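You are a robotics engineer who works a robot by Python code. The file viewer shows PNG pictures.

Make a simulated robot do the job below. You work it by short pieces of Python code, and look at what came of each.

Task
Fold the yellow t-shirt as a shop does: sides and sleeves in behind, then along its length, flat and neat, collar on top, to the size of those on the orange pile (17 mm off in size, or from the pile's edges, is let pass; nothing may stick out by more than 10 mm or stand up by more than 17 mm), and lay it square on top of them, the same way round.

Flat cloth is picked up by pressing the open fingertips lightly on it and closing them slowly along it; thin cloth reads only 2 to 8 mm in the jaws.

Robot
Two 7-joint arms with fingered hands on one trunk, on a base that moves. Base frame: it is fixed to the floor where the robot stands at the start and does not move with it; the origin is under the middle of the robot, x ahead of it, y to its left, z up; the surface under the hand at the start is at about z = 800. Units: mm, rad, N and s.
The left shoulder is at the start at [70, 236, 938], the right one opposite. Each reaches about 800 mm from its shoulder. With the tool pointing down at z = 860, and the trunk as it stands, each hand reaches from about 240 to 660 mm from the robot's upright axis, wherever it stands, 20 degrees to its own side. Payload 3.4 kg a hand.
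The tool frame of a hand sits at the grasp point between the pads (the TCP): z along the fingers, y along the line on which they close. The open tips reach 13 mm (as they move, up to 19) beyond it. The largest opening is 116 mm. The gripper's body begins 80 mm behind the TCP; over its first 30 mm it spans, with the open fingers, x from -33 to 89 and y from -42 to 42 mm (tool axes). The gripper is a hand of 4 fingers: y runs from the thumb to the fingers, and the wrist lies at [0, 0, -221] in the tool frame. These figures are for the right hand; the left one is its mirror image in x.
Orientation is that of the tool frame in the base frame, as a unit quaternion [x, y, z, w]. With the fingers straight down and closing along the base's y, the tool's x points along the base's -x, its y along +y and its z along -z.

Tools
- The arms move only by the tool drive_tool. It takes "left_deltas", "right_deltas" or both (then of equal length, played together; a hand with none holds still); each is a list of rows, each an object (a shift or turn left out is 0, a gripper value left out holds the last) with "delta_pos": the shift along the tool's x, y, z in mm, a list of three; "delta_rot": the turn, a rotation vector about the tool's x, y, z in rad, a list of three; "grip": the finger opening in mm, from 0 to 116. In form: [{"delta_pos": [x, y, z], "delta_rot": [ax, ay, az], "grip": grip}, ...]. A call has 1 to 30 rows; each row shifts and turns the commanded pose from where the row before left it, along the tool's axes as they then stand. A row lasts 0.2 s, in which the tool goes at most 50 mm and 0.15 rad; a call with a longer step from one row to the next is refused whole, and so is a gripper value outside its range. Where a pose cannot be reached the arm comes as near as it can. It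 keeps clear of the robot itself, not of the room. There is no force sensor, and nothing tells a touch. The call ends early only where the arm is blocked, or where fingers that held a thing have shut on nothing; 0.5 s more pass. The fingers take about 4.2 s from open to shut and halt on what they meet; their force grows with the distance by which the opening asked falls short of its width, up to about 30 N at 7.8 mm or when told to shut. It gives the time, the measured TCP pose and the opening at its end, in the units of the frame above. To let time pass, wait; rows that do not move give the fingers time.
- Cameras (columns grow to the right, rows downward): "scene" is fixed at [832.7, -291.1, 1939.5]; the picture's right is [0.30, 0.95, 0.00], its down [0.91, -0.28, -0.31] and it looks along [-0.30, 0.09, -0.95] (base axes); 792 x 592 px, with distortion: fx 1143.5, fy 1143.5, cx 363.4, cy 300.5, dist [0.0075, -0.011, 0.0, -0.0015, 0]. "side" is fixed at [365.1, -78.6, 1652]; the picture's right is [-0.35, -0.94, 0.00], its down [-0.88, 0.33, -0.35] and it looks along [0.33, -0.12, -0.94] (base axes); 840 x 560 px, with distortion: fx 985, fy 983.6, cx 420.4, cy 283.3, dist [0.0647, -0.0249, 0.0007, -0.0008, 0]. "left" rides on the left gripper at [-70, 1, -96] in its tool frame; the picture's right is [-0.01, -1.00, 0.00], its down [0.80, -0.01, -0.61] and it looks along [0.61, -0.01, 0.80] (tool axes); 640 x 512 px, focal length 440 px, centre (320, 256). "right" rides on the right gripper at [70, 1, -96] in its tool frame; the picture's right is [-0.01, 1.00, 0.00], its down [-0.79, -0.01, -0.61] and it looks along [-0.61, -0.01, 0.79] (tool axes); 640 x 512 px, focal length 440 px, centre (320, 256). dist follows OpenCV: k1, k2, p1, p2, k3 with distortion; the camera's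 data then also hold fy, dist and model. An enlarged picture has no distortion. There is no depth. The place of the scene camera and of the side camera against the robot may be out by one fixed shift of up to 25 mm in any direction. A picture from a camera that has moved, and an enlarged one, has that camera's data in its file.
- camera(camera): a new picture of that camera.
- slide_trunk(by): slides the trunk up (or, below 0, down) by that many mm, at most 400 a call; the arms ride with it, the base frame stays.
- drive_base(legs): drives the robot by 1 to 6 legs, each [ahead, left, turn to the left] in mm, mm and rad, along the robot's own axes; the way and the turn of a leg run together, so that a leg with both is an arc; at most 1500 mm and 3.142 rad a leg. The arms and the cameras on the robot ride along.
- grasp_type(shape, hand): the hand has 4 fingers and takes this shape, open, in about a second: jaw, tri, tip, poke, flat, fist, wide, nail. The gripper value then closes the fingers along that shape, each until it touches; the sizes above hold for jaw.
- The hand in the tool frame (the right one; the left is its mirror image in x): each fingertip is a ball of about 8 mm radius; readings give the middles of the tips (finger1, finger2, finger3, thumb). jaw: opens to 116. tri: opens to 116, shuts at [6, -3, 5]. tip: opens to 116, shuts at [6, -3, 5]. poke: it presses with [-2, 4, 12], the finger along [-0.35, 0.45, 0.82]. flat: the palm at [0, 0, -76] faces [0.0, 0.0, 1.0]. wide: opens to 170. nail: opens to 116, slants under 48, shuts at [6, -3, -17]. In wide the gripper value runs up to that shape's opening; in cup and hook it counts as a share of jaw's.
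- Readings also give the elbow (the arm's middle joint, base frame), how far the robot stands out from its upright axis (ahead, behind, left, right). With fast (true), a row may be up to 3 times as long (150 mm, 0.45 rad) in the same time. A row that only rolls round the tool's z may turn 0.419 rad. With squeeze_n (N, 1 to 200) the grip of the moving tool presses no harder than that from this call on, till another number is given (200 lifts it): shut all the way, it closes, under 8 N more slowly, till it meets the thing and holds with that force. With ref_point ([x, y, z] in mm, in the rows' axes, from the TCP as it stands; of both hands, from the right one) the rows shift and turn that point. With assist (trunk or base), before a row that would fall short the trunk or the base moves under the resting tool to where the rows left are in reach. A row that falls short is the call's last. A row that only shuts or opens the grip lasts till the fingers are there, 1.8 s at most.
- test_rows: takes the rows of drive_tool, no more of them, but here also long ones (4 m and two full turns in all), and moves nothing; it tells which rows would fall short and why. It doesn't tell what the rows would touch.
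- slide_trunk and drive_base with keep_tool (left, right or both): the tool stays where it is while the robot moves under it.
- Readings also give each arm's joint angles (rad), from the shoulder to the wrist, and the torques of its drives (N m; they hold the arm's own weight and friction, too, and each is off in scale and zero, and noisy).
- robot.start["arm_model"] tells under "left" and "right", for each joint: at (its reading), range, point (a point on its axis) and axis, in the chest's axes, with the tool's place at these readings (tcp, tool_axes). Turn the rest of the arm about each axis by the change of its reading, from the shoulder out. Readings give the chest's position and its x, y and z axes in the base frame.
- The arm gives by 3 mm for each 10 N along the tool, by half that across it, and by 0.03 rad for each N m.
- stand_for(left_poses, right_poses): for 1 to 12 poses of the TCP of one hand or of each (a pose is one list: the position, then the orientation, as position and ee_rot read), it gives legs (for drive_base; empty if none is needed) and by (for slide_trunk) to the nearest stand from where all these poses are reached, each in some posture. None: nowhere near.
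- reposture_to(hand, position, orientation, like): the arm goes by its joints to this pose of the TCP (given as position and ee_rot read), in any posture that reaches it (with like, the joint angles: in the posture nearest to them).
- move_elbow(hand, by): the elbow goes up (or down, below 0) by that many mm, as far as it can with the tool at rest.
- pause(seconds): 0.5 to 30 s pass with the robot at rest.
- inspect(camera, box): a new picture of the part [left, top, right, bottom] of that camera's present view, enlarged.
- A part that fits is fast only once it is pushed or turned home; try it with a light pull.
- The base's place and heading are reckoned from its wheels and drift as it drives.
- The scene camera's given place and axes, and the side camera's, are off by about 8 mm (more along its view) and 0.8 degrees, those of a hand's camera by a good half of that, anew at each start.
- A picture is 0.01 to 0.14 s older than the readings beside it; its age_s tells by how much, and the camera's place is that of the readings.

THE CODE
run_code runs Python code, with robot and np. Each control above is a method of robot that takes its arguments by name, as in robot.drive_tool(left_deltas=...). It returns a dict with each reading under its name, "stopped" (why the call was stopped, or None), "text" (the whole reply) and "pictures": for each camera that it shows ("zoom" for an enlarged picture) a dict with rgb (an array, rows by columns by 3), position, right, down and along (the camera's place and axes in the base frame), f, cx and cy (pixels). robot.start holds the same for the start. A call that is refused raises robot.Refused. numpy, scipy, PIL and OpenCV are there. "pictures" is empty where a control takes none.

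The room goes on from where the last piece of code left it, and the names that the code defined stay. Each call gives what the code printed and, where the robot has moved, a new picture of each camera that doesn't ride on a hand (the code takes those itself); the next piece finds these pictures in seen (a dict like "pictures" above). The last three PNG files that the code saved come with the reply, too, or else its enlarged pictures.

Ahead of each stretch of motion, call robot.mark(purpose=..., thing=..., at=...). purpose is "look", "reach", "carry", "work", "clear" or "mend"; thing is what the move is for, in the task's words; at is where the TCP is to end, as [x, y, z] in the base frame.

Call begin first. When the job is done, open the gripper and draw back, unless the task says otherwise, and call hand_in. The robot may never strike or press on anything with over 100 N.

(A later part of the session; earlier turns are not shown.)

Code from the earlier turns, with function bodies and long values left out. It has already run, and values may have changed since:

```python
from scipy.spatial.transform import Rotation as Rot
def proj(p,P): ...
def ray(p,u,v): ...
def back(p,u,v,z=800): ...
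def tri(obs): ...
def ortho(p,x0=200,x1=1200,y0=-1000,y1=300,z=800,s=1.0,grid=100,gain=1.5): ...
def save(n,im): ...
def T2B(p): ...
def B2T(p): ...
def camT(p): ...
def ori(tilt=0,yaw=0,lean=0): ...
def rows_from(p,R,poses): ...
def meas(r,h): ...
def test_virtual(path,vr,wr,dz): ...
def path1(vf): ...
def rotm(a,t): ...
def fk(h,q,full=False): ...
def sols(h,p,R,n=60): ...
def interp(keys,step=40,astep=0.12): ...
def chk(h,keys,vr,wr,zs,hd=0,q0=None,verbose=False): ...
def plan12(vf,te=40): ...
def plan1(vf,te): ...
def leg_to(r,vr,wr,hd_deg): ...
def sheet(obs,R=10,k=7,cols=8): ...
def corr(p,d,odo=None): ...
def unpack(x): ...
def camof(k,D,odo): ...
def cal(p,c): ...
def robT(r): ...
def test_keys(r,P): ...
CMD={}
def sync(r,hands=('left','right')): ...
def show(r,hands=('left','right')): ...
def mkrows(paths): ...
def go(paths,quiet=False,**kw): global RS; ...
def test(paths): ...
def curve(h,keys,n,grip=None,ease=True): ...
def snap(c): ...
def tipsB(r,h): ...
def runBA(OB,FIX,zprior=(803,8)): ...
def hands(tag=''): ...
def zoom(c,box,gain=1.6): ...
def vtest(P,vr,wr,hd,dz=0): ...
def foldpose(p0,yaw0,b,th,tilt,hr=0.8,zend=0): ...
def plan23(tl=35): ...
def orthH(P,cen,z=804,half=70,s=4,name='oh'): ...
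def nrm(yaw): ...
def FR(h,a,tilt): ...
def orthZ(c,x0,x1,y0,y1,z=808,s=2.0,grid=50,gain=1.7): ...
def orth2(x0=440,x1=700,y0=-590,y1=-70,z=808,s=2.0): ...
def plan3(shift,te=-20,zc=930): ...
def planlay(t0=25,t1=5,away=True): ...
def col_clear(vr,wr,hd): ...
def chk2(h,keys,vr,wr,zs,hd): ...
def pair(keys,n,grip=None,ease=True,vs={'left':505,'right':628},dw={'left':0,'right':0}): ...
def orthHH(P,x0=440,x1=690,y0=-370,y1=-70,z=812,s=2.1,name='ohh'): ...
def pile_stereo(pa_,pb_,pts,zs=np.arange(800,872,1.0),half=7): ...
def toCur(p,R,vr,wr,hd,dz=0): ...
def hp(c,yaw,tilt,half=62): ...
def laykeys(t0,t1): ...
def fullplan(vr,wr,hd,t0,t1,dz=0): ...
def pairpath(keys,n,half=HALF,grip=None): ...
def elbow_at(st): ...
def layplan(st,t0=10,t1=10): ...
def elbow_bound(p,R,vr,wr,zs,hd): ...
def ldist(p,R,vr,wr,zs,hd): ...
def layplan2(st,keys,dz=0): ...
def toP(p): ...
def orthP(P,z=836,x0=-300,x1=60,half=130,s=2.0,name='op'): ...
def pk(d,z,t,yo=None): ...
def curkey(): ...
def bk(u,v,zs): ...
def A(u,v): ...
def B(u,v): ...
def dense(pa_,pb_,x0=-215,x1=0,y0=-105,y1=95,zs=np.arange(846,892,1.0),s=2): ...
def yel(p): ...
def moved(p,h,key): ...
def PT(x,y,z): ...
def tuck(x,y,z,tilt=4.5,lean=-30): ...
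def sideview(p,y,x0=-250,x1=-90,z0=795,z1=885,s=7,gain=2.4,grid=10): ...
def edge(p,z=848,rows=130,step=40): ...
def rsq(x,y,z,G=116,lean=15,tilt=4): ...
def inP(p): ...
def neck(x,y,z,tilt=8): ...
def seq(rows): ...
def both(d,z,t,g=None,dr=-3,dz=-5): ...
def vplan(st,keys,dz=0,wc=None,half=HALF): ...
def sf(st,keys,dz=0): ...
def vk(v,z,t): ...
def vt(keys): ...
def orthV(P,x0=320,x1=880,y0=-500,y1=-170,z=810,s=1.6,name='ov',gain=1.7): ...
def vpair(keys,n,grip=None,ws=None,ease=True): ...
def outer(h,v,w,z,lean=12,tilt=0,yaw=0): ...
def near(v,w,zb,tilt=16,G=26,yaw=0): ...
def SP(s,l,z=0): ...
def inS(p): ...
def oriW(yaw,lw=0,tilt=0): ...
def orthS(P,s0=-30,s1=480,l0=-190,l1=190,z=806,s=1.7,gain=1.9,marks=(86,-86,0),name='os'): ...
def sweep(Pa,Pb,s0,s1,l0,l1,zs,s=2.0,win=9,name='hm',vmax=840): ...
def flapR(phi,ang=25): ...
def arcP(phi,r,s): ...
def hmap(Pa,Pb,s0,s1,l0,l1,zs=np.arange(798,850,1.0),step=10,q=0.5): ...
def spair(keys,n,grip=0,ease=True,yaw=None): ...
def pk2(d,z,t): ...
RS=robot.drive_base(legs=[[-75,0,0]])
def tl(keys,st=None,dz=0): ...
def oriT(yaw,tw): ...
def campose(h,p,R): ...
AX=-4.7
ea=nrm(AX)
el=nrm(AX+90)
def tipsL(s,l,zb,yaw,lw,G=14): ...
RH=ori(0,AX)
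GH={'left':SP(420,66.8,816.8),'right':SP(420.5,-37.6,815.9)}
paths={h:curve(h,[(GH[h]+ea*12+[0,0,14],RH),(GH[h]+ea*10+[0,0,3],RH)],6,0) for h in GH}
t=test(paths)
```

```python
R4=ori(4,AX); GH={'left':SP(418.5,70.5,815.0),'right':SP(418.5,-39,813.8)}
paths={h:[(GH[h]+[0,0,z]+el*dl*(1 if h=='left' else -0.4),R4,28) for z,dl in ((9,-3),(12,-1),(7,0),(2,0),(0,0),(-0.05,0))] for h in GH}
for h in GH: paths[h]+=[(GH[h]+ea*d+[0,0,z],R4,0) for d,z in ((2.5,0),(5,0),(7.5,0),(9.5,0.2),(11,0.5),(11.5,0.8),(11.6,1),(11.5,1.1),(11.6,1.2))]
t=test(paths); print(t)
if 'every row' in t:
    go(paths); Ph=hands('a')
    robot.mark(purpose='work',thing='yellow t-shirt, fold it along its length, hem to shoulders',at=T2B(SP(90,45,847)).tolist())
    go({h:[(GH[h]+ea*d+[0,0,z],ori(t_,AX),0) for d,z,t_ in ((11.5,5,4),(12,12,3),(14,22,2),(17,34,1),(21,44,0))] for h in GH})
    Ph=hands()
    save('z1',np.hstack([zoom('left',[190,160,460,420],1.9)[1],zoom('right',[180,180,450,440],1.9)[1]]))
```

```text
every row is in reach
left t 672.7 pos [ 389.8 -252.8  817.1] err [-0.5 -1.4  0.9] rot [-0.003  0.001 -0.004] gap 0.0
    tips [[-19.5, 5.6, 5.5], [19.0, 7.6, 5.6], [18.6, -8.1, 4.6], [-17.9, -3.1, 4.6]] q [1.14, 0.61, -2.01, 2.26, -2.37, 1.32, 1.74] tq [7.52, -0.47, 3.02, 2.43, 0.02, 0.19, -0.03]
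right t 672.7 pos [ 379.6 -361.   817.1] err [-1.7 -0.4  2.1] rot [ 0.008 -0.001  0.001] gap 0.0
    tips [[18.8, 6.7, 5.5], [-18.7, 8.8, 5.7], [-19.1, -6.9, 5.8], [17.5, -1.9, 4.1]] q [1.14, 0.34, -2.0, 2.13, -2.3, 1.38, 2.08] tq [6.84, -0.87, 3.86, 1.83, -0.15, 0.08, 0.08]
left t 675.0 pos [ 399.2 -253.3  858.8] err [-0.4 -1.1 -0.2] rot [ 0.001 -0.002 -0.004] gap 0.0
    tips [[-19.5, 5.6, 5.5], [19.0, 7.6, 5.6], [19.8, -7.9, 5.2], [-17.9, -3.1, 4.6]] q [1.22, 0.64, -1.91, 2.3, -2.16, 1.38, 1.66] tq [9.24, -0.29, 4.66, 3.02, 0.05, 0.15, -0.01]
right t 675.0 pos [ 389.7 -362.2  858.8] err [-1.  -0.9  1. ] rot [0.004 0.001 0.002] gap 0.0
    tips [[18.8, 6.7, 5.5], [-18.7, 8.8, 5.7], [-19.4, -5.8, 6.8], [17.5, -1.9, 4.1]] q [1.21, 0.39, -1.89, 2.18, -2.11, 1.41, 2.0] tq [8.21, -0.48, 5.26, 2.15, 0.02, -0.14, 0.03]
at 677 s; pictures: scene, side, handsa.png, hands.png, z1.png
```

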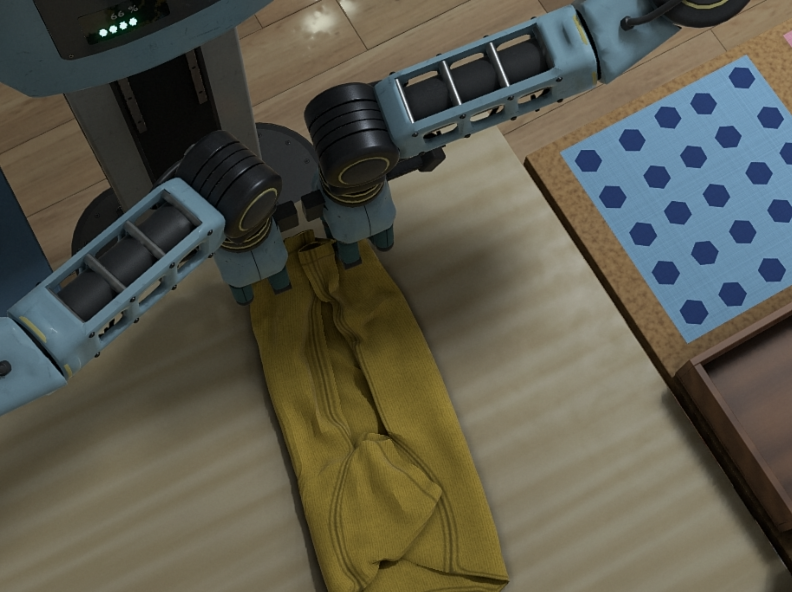

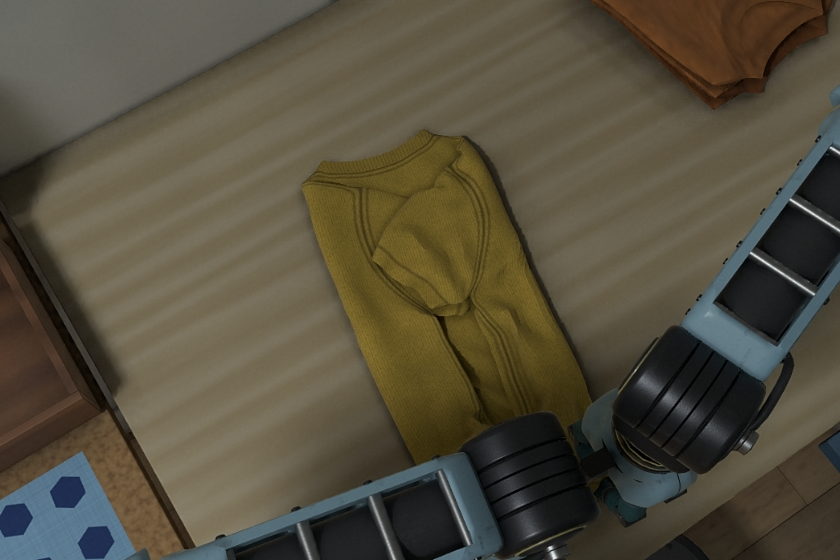

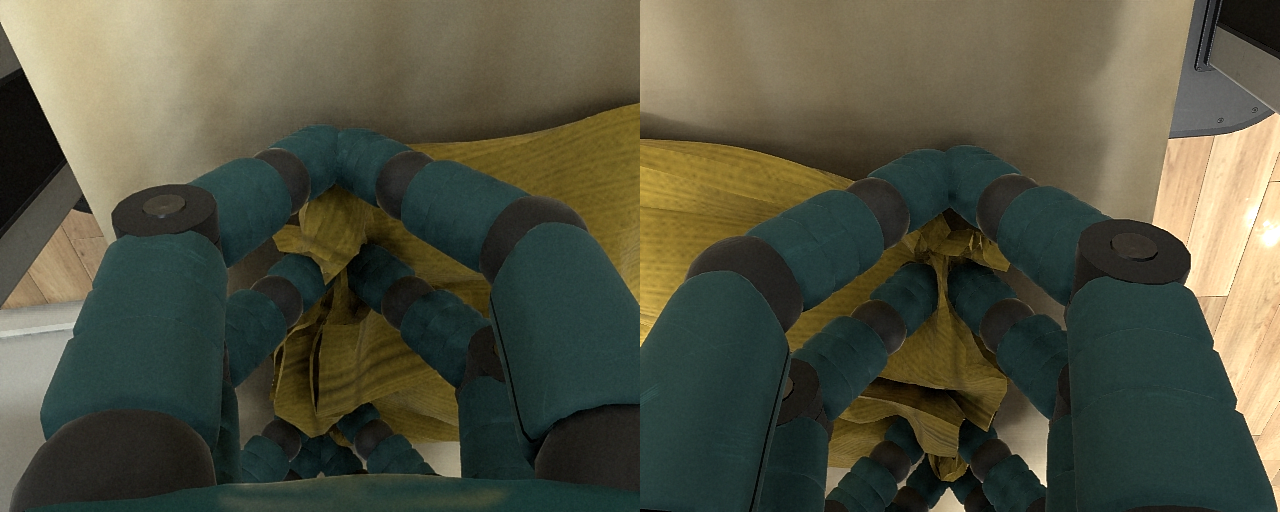

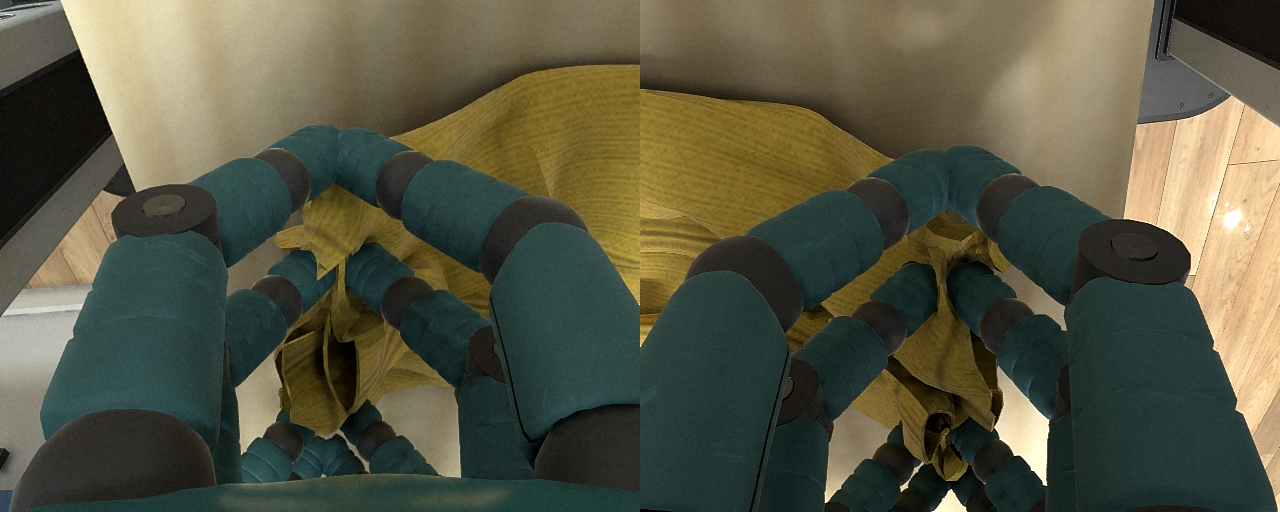

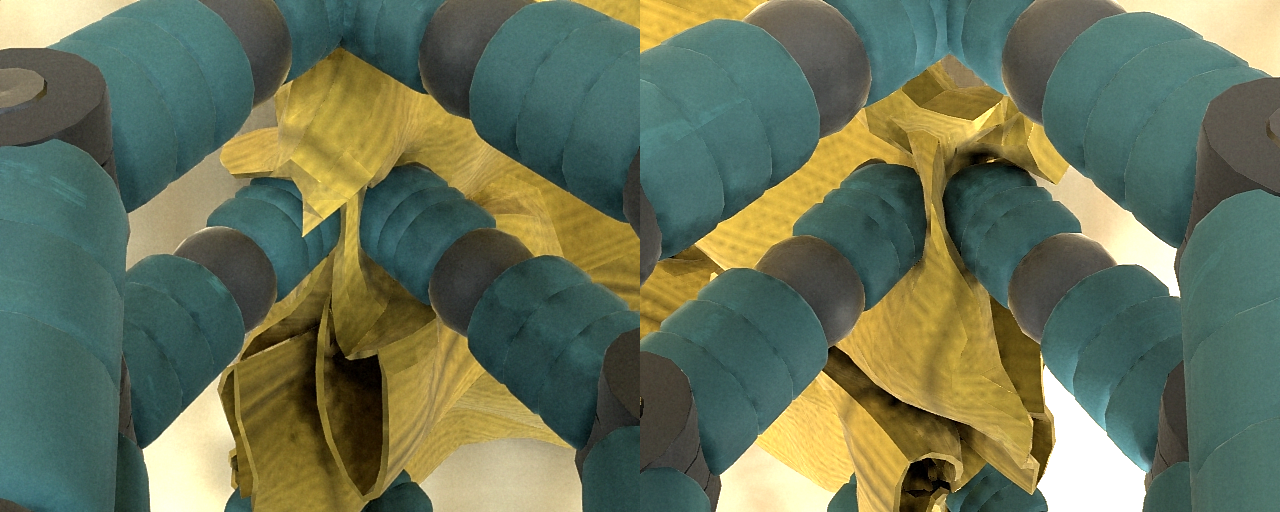

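```python
HALF_H=np.linalg.norm(CMD['left'][0]-CMD['right'][0])/2
C0=SP(19.5,-15); AX=-10.8; ea=nrm(AX); el=nrm(AX+90)
k0=curkey(); print(inS(k0[0]),k0,HALF_H)
paths=pairpath([k0,(SP(346,-8,904),-5,0),(SP(302,-5,933),-5.5,0)],8,half=HALF_H,grip=0)
# base pose that takes the hands from there to (195,-2) at the yaw of the shirt
v0,w0,_,h0=robT(RS); dy=AX+5.5
a_=SP(302,-5)[:2]; b_=SP(195,-2)[:2]; Rz=Rot.from_euler('z',dy,degrees=True).as_matrix()[:2,:2]
nb=b_+Rz@(np.array([v0,w0])-a_); STF=(nb[0],nb[1],h0+dy); print(STF,col_clear(*STF)); leg=leg_to(RS,*STF); print(leg)
keys=[(SP(155,0,936),AX,-2),(SP(114,0,908),AX,-5),(SP(89,0,868),AX,-6),(SP(83,0,847),AX,-5),(SP(0,0,830),AX,6)]
P={h:[toCur(*hp(*k,HALF_H)[h],*STF) for k in keys] for h in ('left','right')}
t=test({h:paths[h]+P[h] for h in P}); print(t)
if 'every row' in t:
    go(paths)
    if not RS['stopped']:
        RS=robot.drive_base(legs=[leg]); print(RS['stopped'],robT(RS)); sync(RS); show(RS)
    Ph=hands(); Ps=[snap('side'),snap('scene')]; orthS(Ps,s1=330,l0=-140,l1=140,s=2.0,z=810)
    k0=curkey(); print(inS(k0[0]),k0)
```

```text
[379.1  -9.6] (array([ 395.127, -306.732,  858.4  ]), np.float64(-4.700000000000017), np.float64(0.0)) 54.75328757252845
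(np.float64(251.28052107759333), np.float64(-329.76771197680677), np.float64(-4.078196034912574)) (150, 111)
[104.32257552574583, 15.64916381905947, -0.09250245035569948]
every row is in reach
left t 680.9 pos [ 477.  -263.3  932.8] err [-0.  -1.1 -0.2] rot [0.    0.    0.002] gap 0.0
    tips [[-19.5, 5.6, 5.5], [19.0, 7.6, 5.6], [19.8, -7.9, 5.2], [-17.9, -3.1, 4.6]] q [1.4, 0.62, -1.72, 2.17, -1.83, 1.45, 1.46] tq [10.65, 0.0, 5.52, 0.85, -0.19, 0.04, -0.02]
right t 680.9 pos [ 465.8 -372.8  933.5] err [-0.7 -1.6  0.5] rot [ 0.     0.    -0.003] gap 0.0
    tips [[18.8, 6.7, 5.5], [-18.7, 8.8, 5.7], [-19.4, -5.8, 6.8], [17.5, -1.9, 4.1]] q [1.37, 0.49, -1.7, 2.13, -1.84, 1.48, 1.79] tq [9.44, 0.0, 5.7, 1.0, -0.16, -0.1, 0.1]
None (np.float64(249.5459167121322), np.float64(-330.8554600611899), 1244.5, np.float64(-4.049407750116147))
left t 682.9 pos [ 590.4 -279.9  932.1] err [0. 0. 0.] rot [0. 0. 0.] gap 0.0
    tips [[-19.5, 5.6, 5.5], [19.0, 7.6, 5.6], [19.8, -7.9, 5.2], [-17.9, -3.1, 4.6]] q [1.4, 0.62, -1.72, 2.17, -1.83, 1.45, 1.46] tq [11.22, 0.07, 5.42, 1.41, -0.16, 0.15, 0.0]
right t 682.9 pos [ 568.7 -388.   933.4] err [0. 0. 0.] rot [0. 0. 0.] gap 0.0
    tips [[18.8, 6.7, 5.5], [-18.7, 8.8, 5.7], [-19.4, -5.8, 6.8], [17.5, -1.9, 4.1]] q [1.37, 0.49, -1.69, 2.13, -1.84, 1.48, 1.79] tq [9.23, -0.51, 5.64, 1.27, -0.12, 0.03, 0.09]
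[192.9  -1.7] (array([ 579.566, -333.93 ,  932.75 ]), np.float64(-11.364217488496791), np.float64(0.1620650943922918))
at 685 s; pictures: scene, side, hands.png, os.png
```

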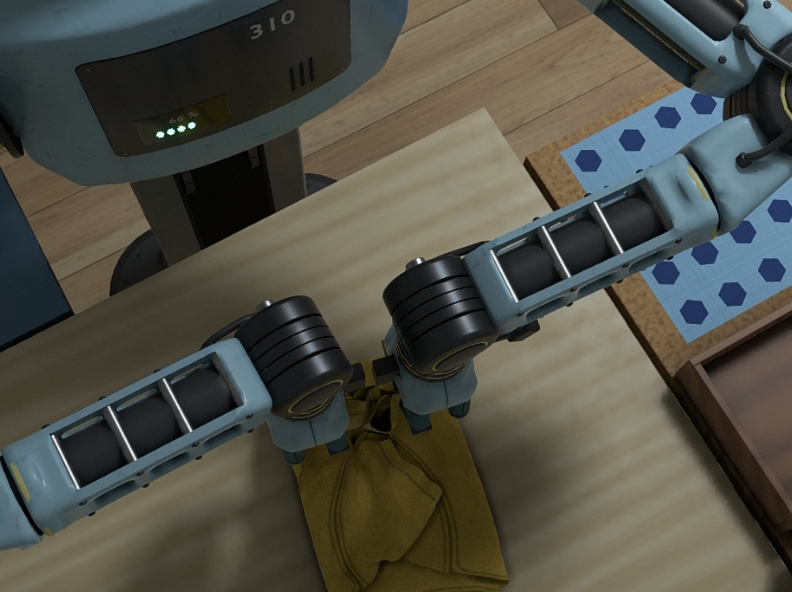

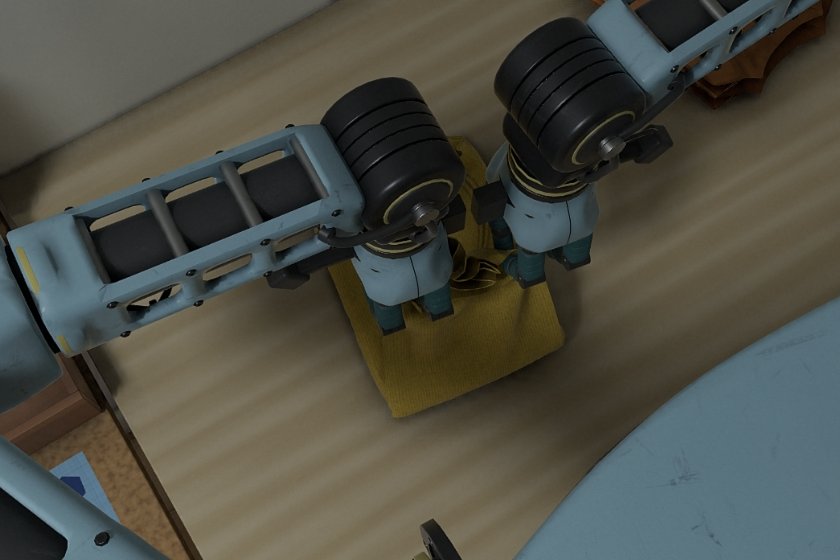

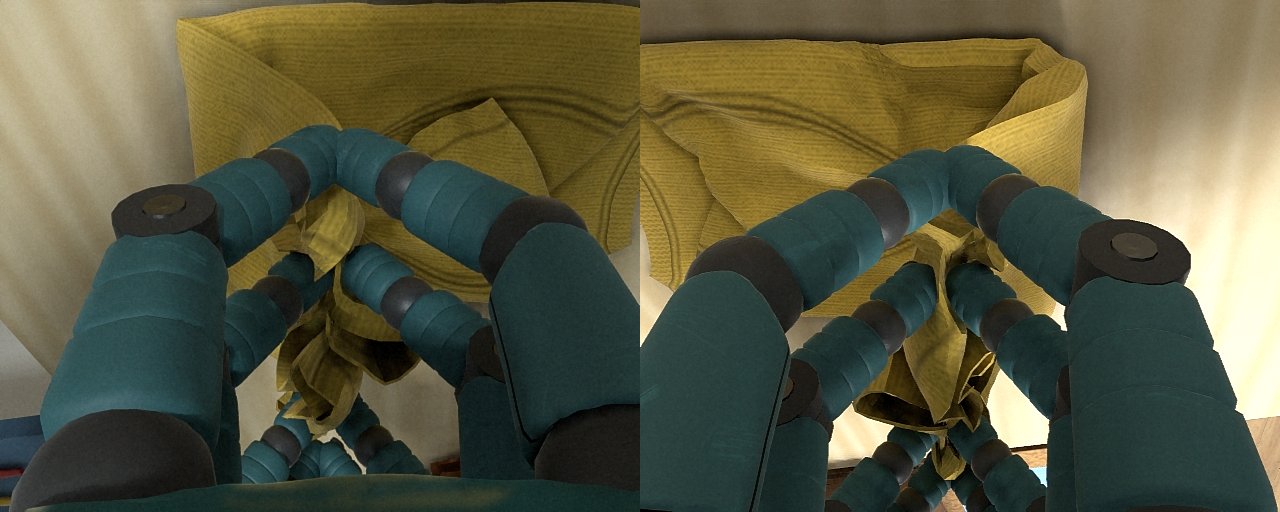

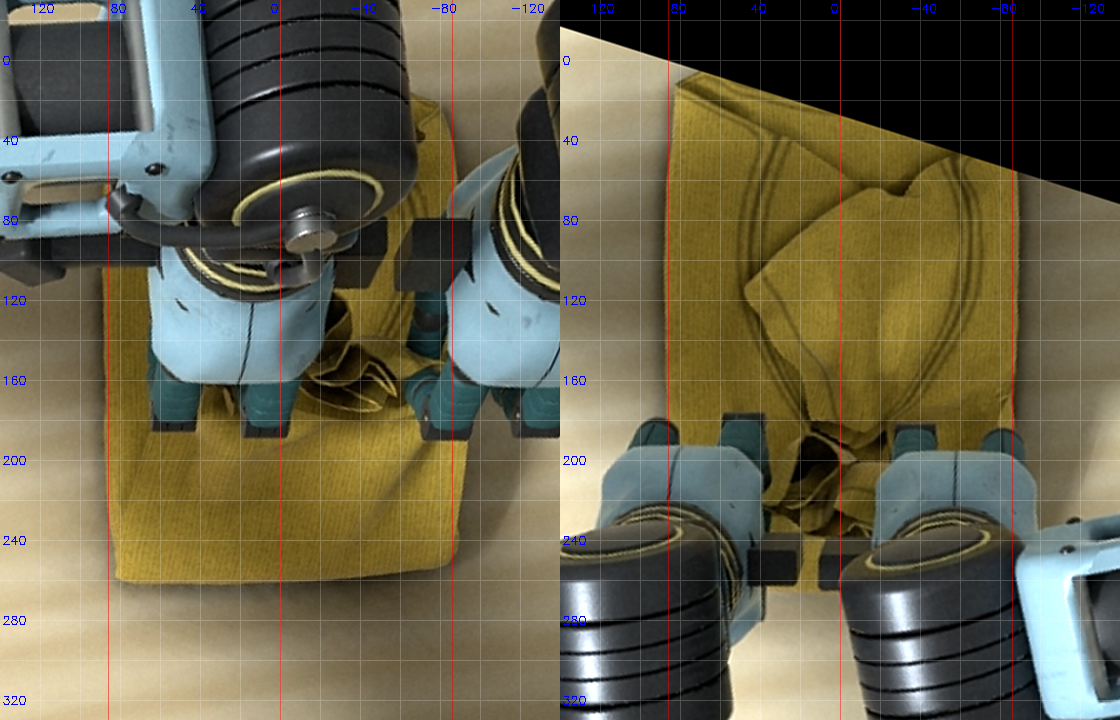

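```python
YH=AX-3
paths=pairpath([curkey(),(SP(153,0,936),AX-1.5,-2),(SP(112,0,908),YH,-5),(SP(88,0,868),YH,-6),(SP(82,0,849),YH,-5)],13,half=HALF_H,grip=0)
t=test(paths); print(t)
if 'every row' in t:
    go(paths)
    Ph=hands(); Ps=[snap('side'),snap('scene')]; orthS(Ps,s1=300,s=2.0,l0=-150,l1=150,z=815)
    orthS([Ph['left'],Ph['right']],s0=-20,s1=200,l0=-110,l1=110,z=815,s=2.7,gain=1.7,name='os2')
```

```text
every row is in reach
left t 690.2 pos [ 700.9 -300.2  850.1] err [-0.9 -0.4  1.1] rot [-0.002  0.002 -0.002] gap 0.0
    tips [[-19.5, 5.6, 5.5], [19.6, 6.9, 4.7], [18.6, -9.4, 5.4], [-17.9, -3.1, 4.6]] q [1.27, 0.38, -1.72, 1.48, -1.76, 1.34, 0.96] tq [13.7, -0.62, 5.99, 1.19, -0.08, 0.11, 0.03]
right t 690.2 pos [ 674.5 -406.   849.6] err [-1.2  0.2  0.6] rot [0.002 0.    0.003] gap 0.0
    tips [[18.8, 6.7, 5.5], [-18.7, 8.8, 5.7], [-19.4, -5.8, 6.8], [17.5, -1.9, 4.1]] q [1.24, 0.39, -1.7, 1.56, -1.79, 1.33, 1.36] tq [11.25, -0.09, 5.9, 1.32, -0.04, -0.08, 0.13]
at 692 s; pictures: scene, side, hands.png, os.png, os2.png
```

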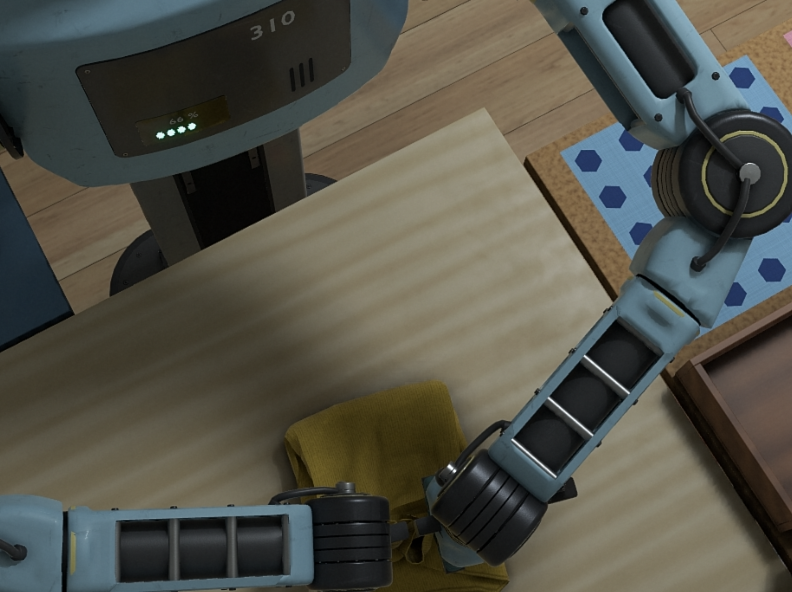

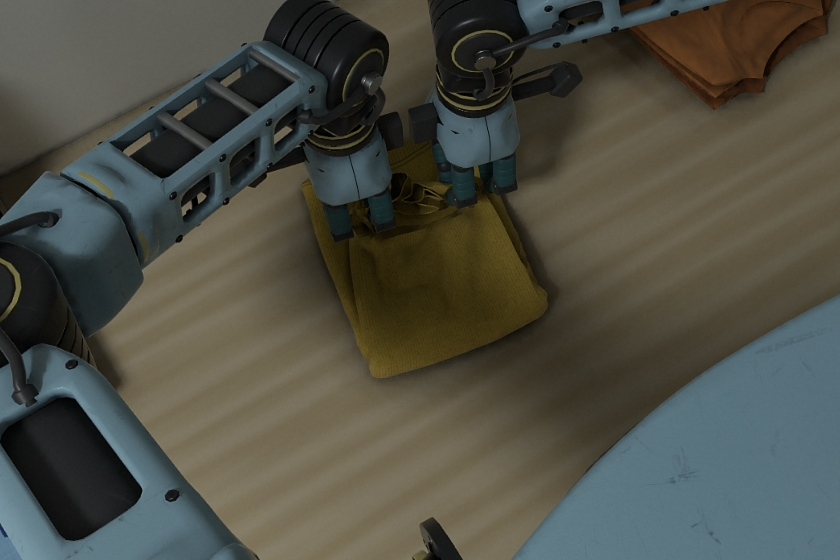

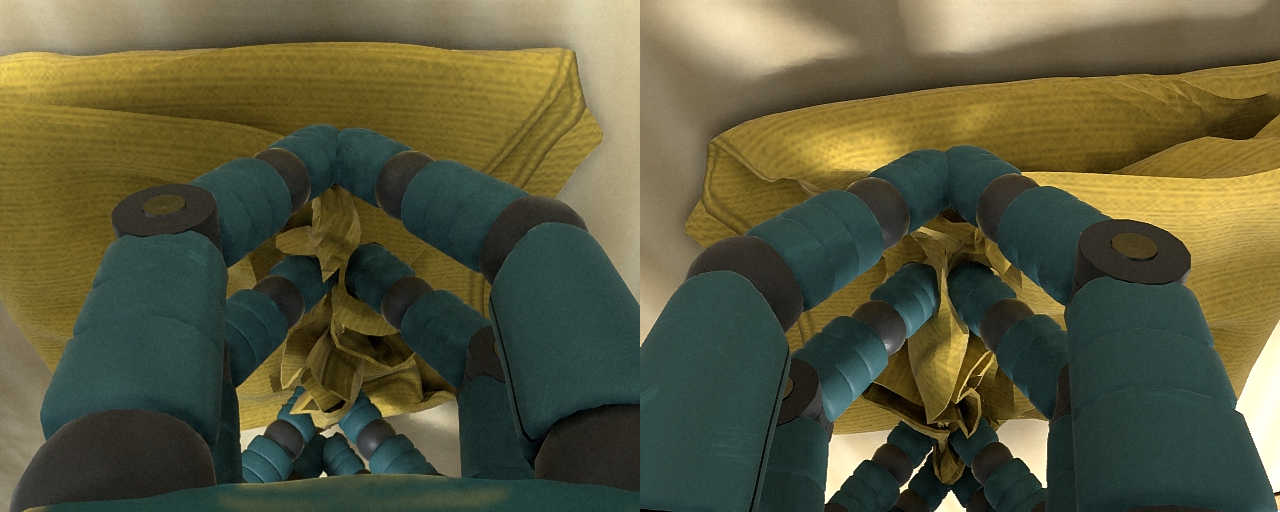

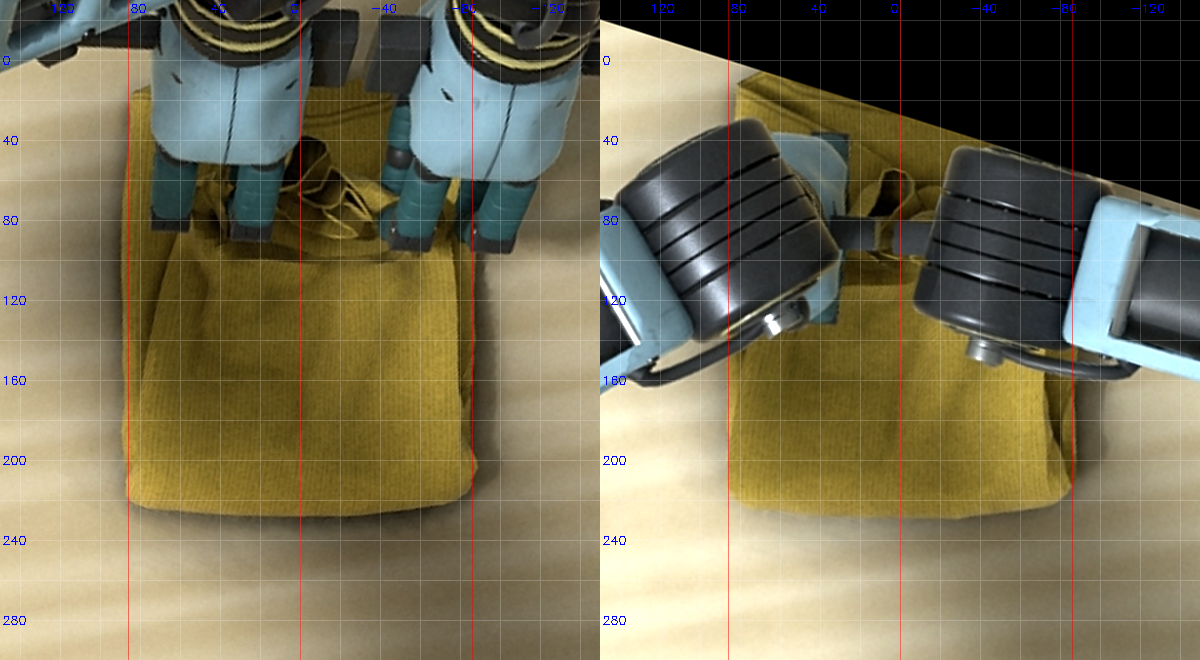

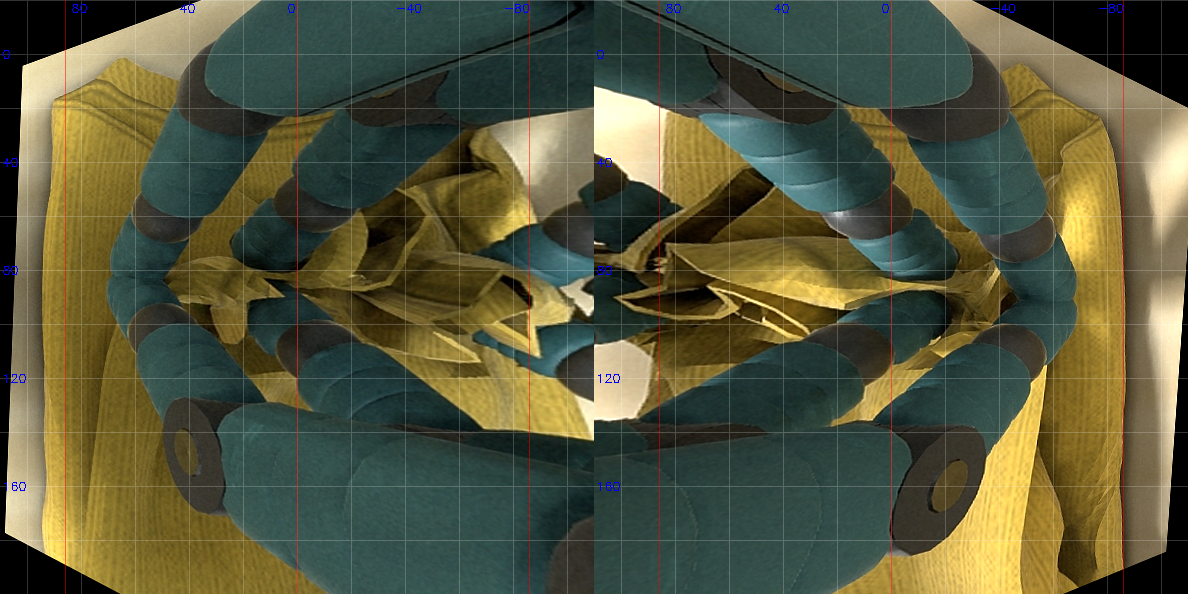

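```python
robot.mark(purpose='work',thing='yellow t-shirt, lay the hem out flat over the shoulders',at=T2B(SP(20,54,834)).tolist())
ks_=[(79,848,-5,0,YH),(76,847,-4,0,YH),(74,846,-4,24,YH),(70,845,-3,24,YH+.5),(66,844,-2,24,YH+1),(62,843,-1,24,YH+1.5),(58,842,0,24,YH+2),(54,841,1,24,YH+2.5),(50,840,2,24,AX)]
paths={h:[hp(SP(s,0,z),y,t,HALF_H)[h]+(g,) for s,z,t,g,y in ks_] for h in ('left','right')}
t=test(paths); print(t)
if 'every row' in t: go(paths)
Ph=hands()
ZB,ib=zoom('side',[290,120,570,390],2.4); save('z1',ib)
```

```text
every row is in reach
left t 694.8 pos [ 729.5 -305.2  840.9] err [-1.  -0.   0.9] rot [ 0.    -0.003  0.004] gap 23.2
    tips [[-19.6, 20.3, 4.8], [19.3, 20.0, 4.8], [19.1, -20.3, 4.8], [-17.8, -19.2, 5.1]] q [1.27, 0.37, -1.74, 1.46, -1.87, 1.25, 1.05] tq [14.21, -0.88, 5.9, 1.04, -0.04, 0.12, -0.07]
right t 694.8 pos [ 709.1 -413.   840.8] err [-0.9 -0.3  0.8] rot [ 0.002 -0.002 -0.001] gap 23.8
    tips [[19.3, 19.8, 5.3], [-19.7, 20.2, 5.1], [-19.2, -20.1, 4.1], [18.1, -19.8, 5.1]] q [1.25, 0.37, -1.73, 1.5, -1.9, 1.27, 1.32] tq [11.52, -0.27, 5.89, 0.99, -0.16, -0.09, 0.08]
at 696 s; pictures: scene, side, hands.png, z1.png
```

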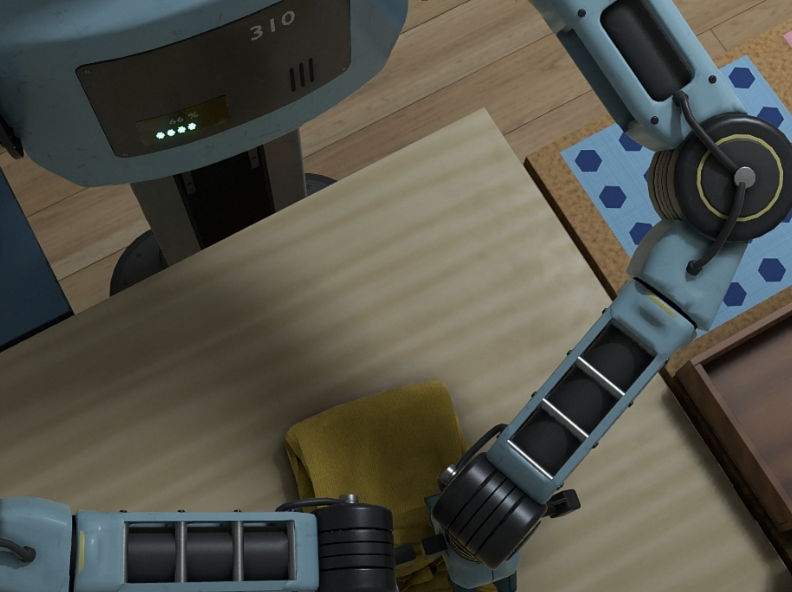

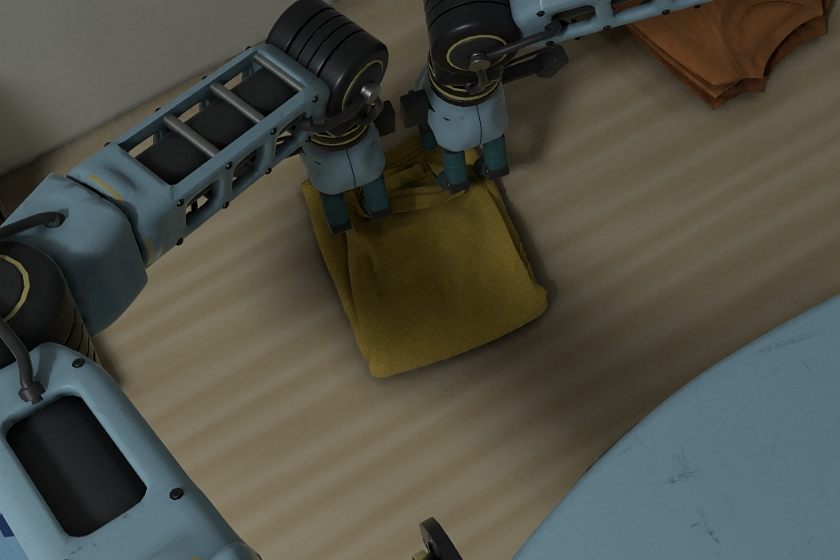

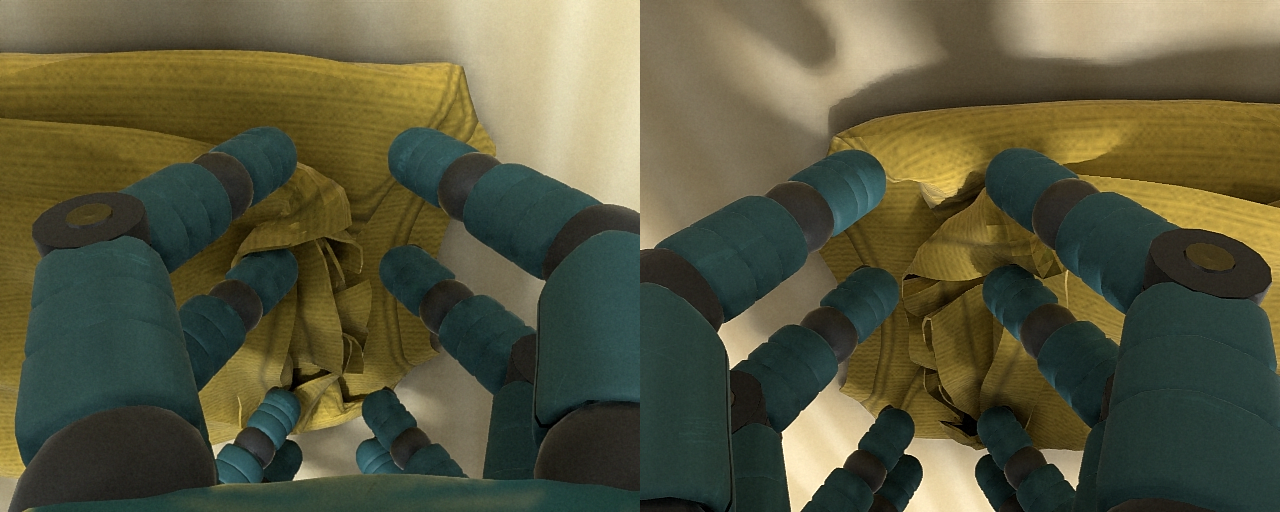

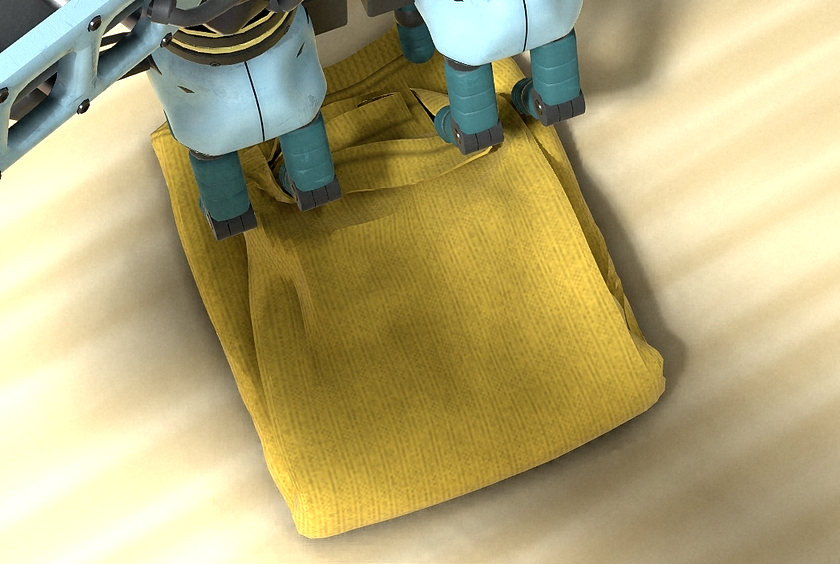

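```python
HS={'left':HALF_H,'right':-HALF_H}
K={'left':[(50,835.5),(34,834.5),(18,832.5),(4,830)],'right':[(51,835.5),(35,834.5),(19,833),(4,831)]}
paths={h:curve(h,[(SP(K[h][0][0],HS[h],K[h][0][1]),ori(2,AX))],2,24,ease=False) for h in K}
for h in K:
    sv=CMD[h]; CMD[h]=paths[h][-1][:2]; paths[h]+=curve(h,[(SP(s,HS[h],z),ori(t,AX)) for (s,z),t in zip(K[h][1:],(3,4,5))],9,24); CMD[h]=sv
t=test(paths); print(t)
if 'every row' in t: go(paths)
Ph=hands()
ZB,ib=zoom('side',[290,120,570,390],2.4); save('z1',ib)
```

```text
every row is in reach
left t 703.2 pos [ 775.1 -313.7  830.9] err [-0.6  0.1  0.9] rot [-0.003 -0.001  0.001] gap 23.2
    tips [[-19.6, 20.3, 4.8], [19.3, 20.0, 4.8], [19.1, -20.3, 4.8], [-17.8, -19.2, 5.1]] q [1.25, 0.28, -1.72, 1.24, -1.87, 1.19, 0.93] tq [13.97, -1.31, 5.67, 0.75, -0.2, -0.03, -0.02]
right t 703.2 pos [ 754.3 -421.1  831.6] err [-0.8  0.3  0.6] rot [-0.003 -0.001  0.001] gap 23.8
    tips [[19.3, 19.8, 5.3], [-19.7, 20.2, 5.1], [-19.2, -20.1, 4.1], [18.1, -19.8, 5.1]] q [1.24, 0.3, -1.72, 1.31, -1.91, 1.23, 1.22] tq [12.44, -0.71, 5.54, 0.93, -0.24, -0.1, 0.1]
at 703 s; pictures: scene, side, hands.png, z1.png
```

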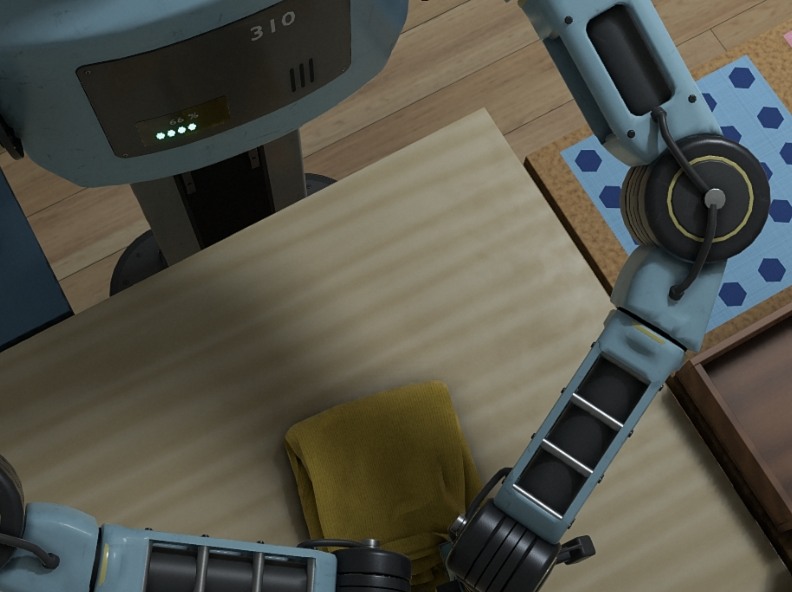

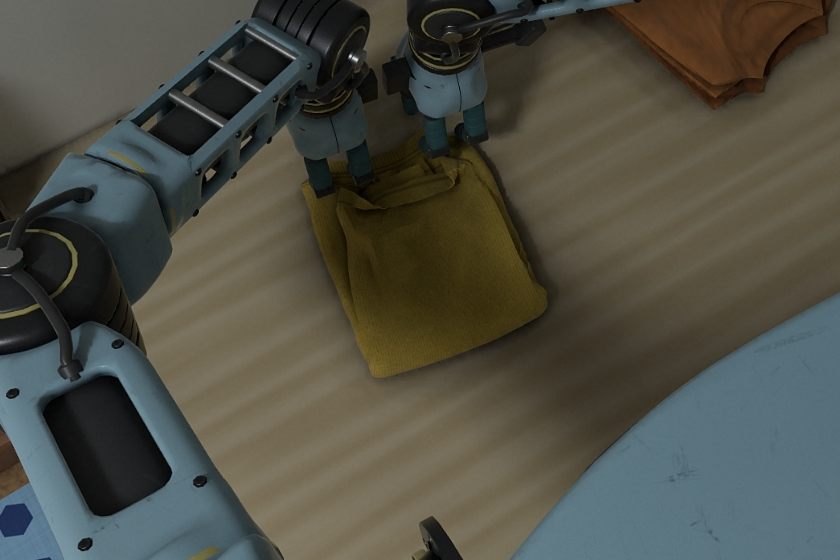

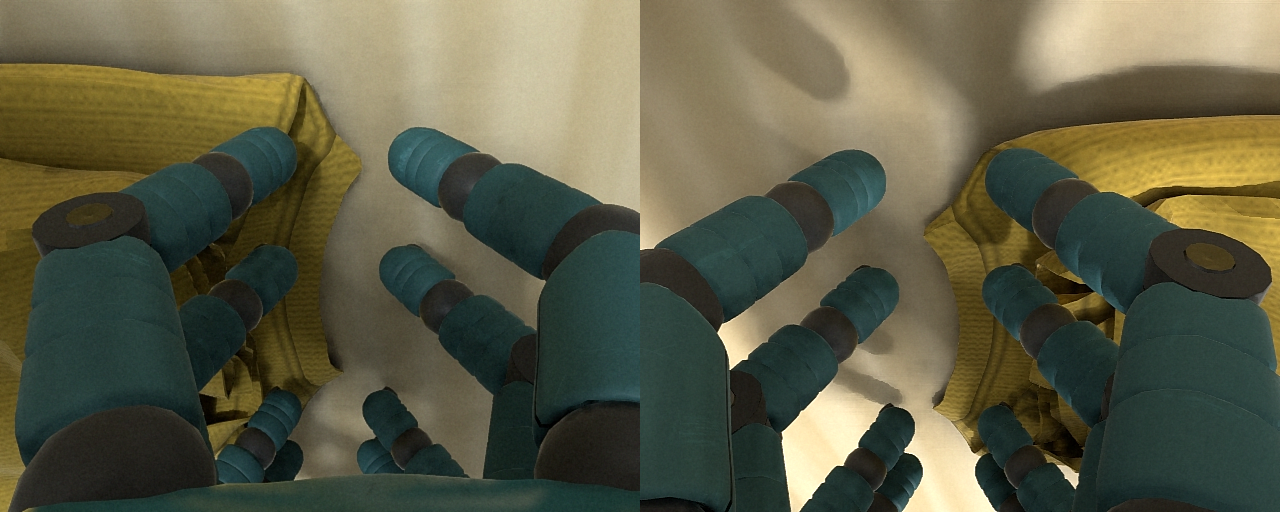

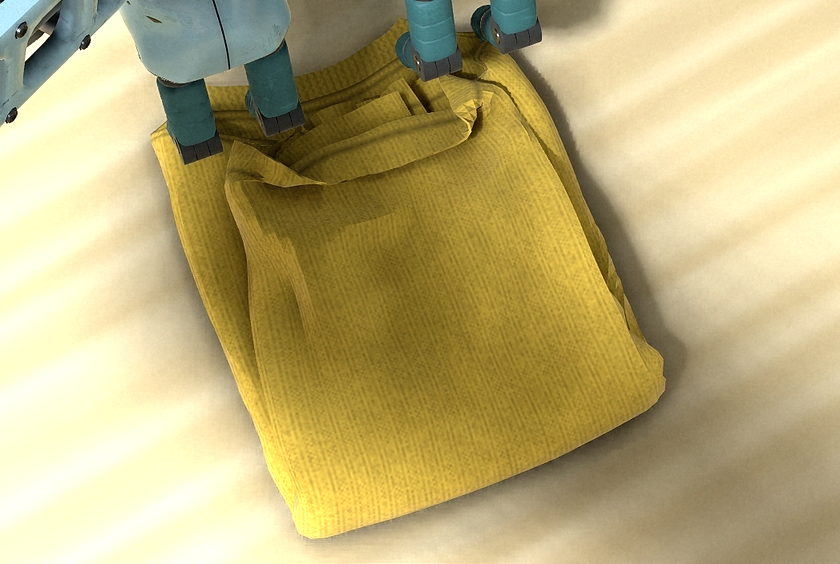

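```python
ZS,is_=zoom('side',[290,120,570,390],2.4)
ZC,ic=zoom('scene',[270,370,530,592],2.2)
orthS([ZS,ZC],s0=-10,s1=245,l0=-110,l1=110,z=826,s=2.7,gain=2.3)
hmap(ZS,ZC,50,235,-90,91,zs=np.arange(800,860,1.0),step=10)
save('z1',zoom('side',[325,140,485,235],2.6)[1])
```

```text
91   81   71   61   51   41   31   21   11    1   -9  -19  -29  -39  -49  -59  -69  -79  -89
  50    .    .    .    .    .    .    .    .   29   29    .    .    .    .    .   28    .   44   45
  60    .    .    .    .    .    .    .    .   30   17    .    .    .    .   52    .    .    .   46
  70    .    .    .    .    .    .    .    .   31   31    .    .    .    .    .    .    .    .    .
  80    .    .    .    .    .    .   33   34    .   31   30    .    .    .    .    .   40    .    .
  90    .    .    .    5    .    .    .    .    .    .   30    .    .    .    .    .    .    .    .
 100    .    .   10   15   33   35   37   36   35   34   30   30    .    .    .    .    .    .    .
 110    .   11   12   22   27   36   37    .    .   29   30    .    .    .    .    .   31   59    .
 120    8   13   15   23   25   36   35   31   29   29   31   35   38   39   37   35   34   59    9
 130    9   15   21   25   25   35   35   31   29   29   31   36   39   38   37   36   37    .    9
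 140    8   15   26   27   28   34   33   30   29   29   31    .   39   37   36   39   40    .   10
 150    8   13    .   28   28   32   32   29   29   29   32   37   37   36   36   41   43   42   10
 160   10   10    .   29   29   32   32   30   30   30   33   37   36   36   37   42   42    .   10
 170    8   10   34   32   32   35   35   34   32   32   36   36   34   35   38   44   37    .   10
 180    5    .   35   35   35   36   37   36   34   34   37   34   32   34   38   44    .    .    .
 190    .    .   38   38   37   37   38   38   36   35   36   33   32   33    .   42   42    .    .
 200    .    .   39   39   38   38   38   38   36   36   35   33   32   34   38   40   41    .   15
 210    .    .    .   38   37    .   35   35   34   34   33   32   32   34    .    .    .   15    9
 220   13   12   13   14   15   16    .   16    .    .    .   16   16   16   16   16   16   16   15
 230   13   12   12   42   15   15   15   15   15   15   16   16   16   16   16   16   16   16    .
at 703 s; pictures: os.png, z1.png
```

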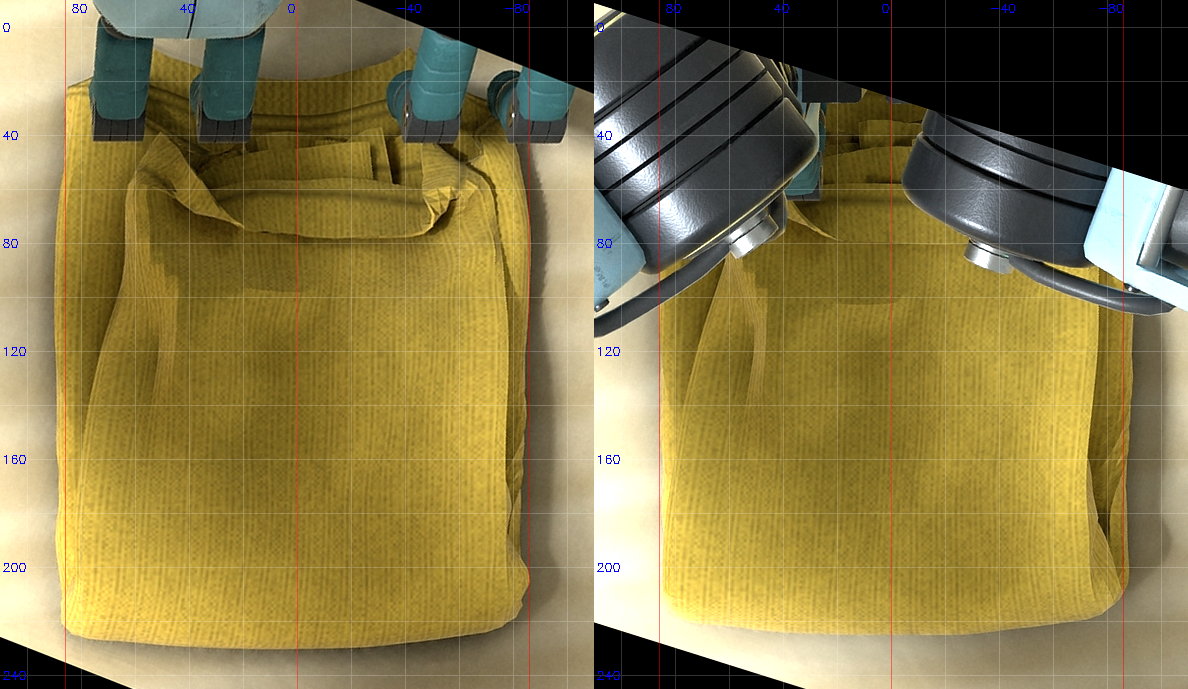

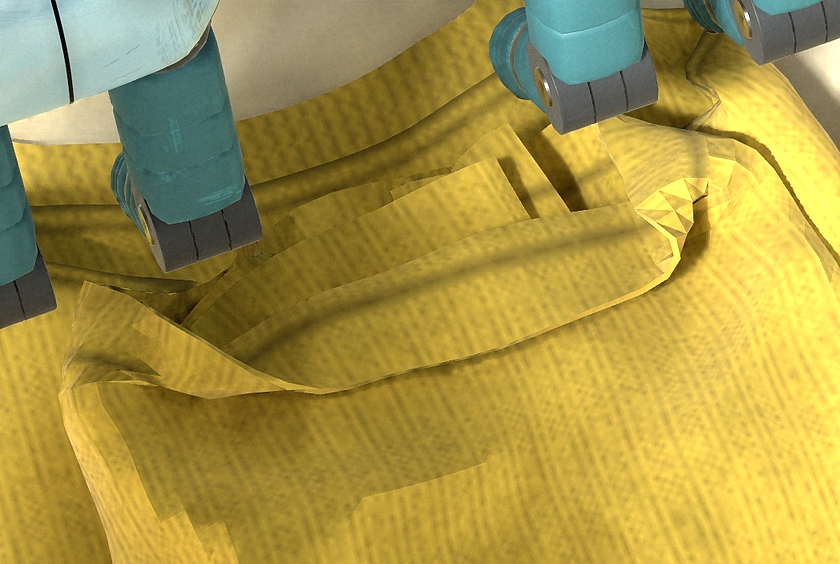

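```python
HALF=54.0; HS={'left':HALF,'right':-HALF}
robot.mark(purpose='reach',thing='folded yellow t-shirt, both ends of the length fold',at=T2B(SP(216,54,824)).tolist())
paths=spair([(0,0,858,4),(40,0,888,2),(150,0,892,2),(218,0,872,3)],15,grip=24)
t=test(paths); print(t)
if 'every row' in t: go(paths)
Ph=hands()
orthS([Ph['left'],Ph['right']],s0=120,s1=280,l0=-110,l1=110,z=818,s=2.7,gain=1.7,name='os2')
for h,pts in (('left',[(0,0)]),):
    pass
```

```text
every row is in reach
left t 706.6 pos [ 564.2 -274.2  873. ] err [-1.1  0.3  1. ] rot [-0.002 -0.007  0.002] gap 23.2
    tips [[-19.6, 20.3, 4.8], [19.3, 20.0, 4.8], [19.1, -20.3, 4.8], [-17.8, -19.2, 5.1]] q [1.27, 0.63, -1.84, 2.21, -2.1, 1.37, 1.56] tq [8.86, 0.18, 4.71, 2.4, -0.16, 0.05, -0.02]
right t 706.6 pos [ 543.9 -380.2  873. ] err [-1.2  0.4  1. ] rot [ 0.001 -0.    -0.002] gap 24.0
    tips [[19.3, 19.8, 5.3], [-19.7, 20.2, 5.1], [-19.2, -20.1, 4.1], [18.1, -19.8, 5.1]] q [1.24, 0.44, -1.82, 2.12, -2.09, 1.43, 1.89] tq [8.22, -1.06, 5.29, 1.68, -0.04, -0.09, 0.04]
at 707 s; pictures: scene, side, hands.png, os2.png
```

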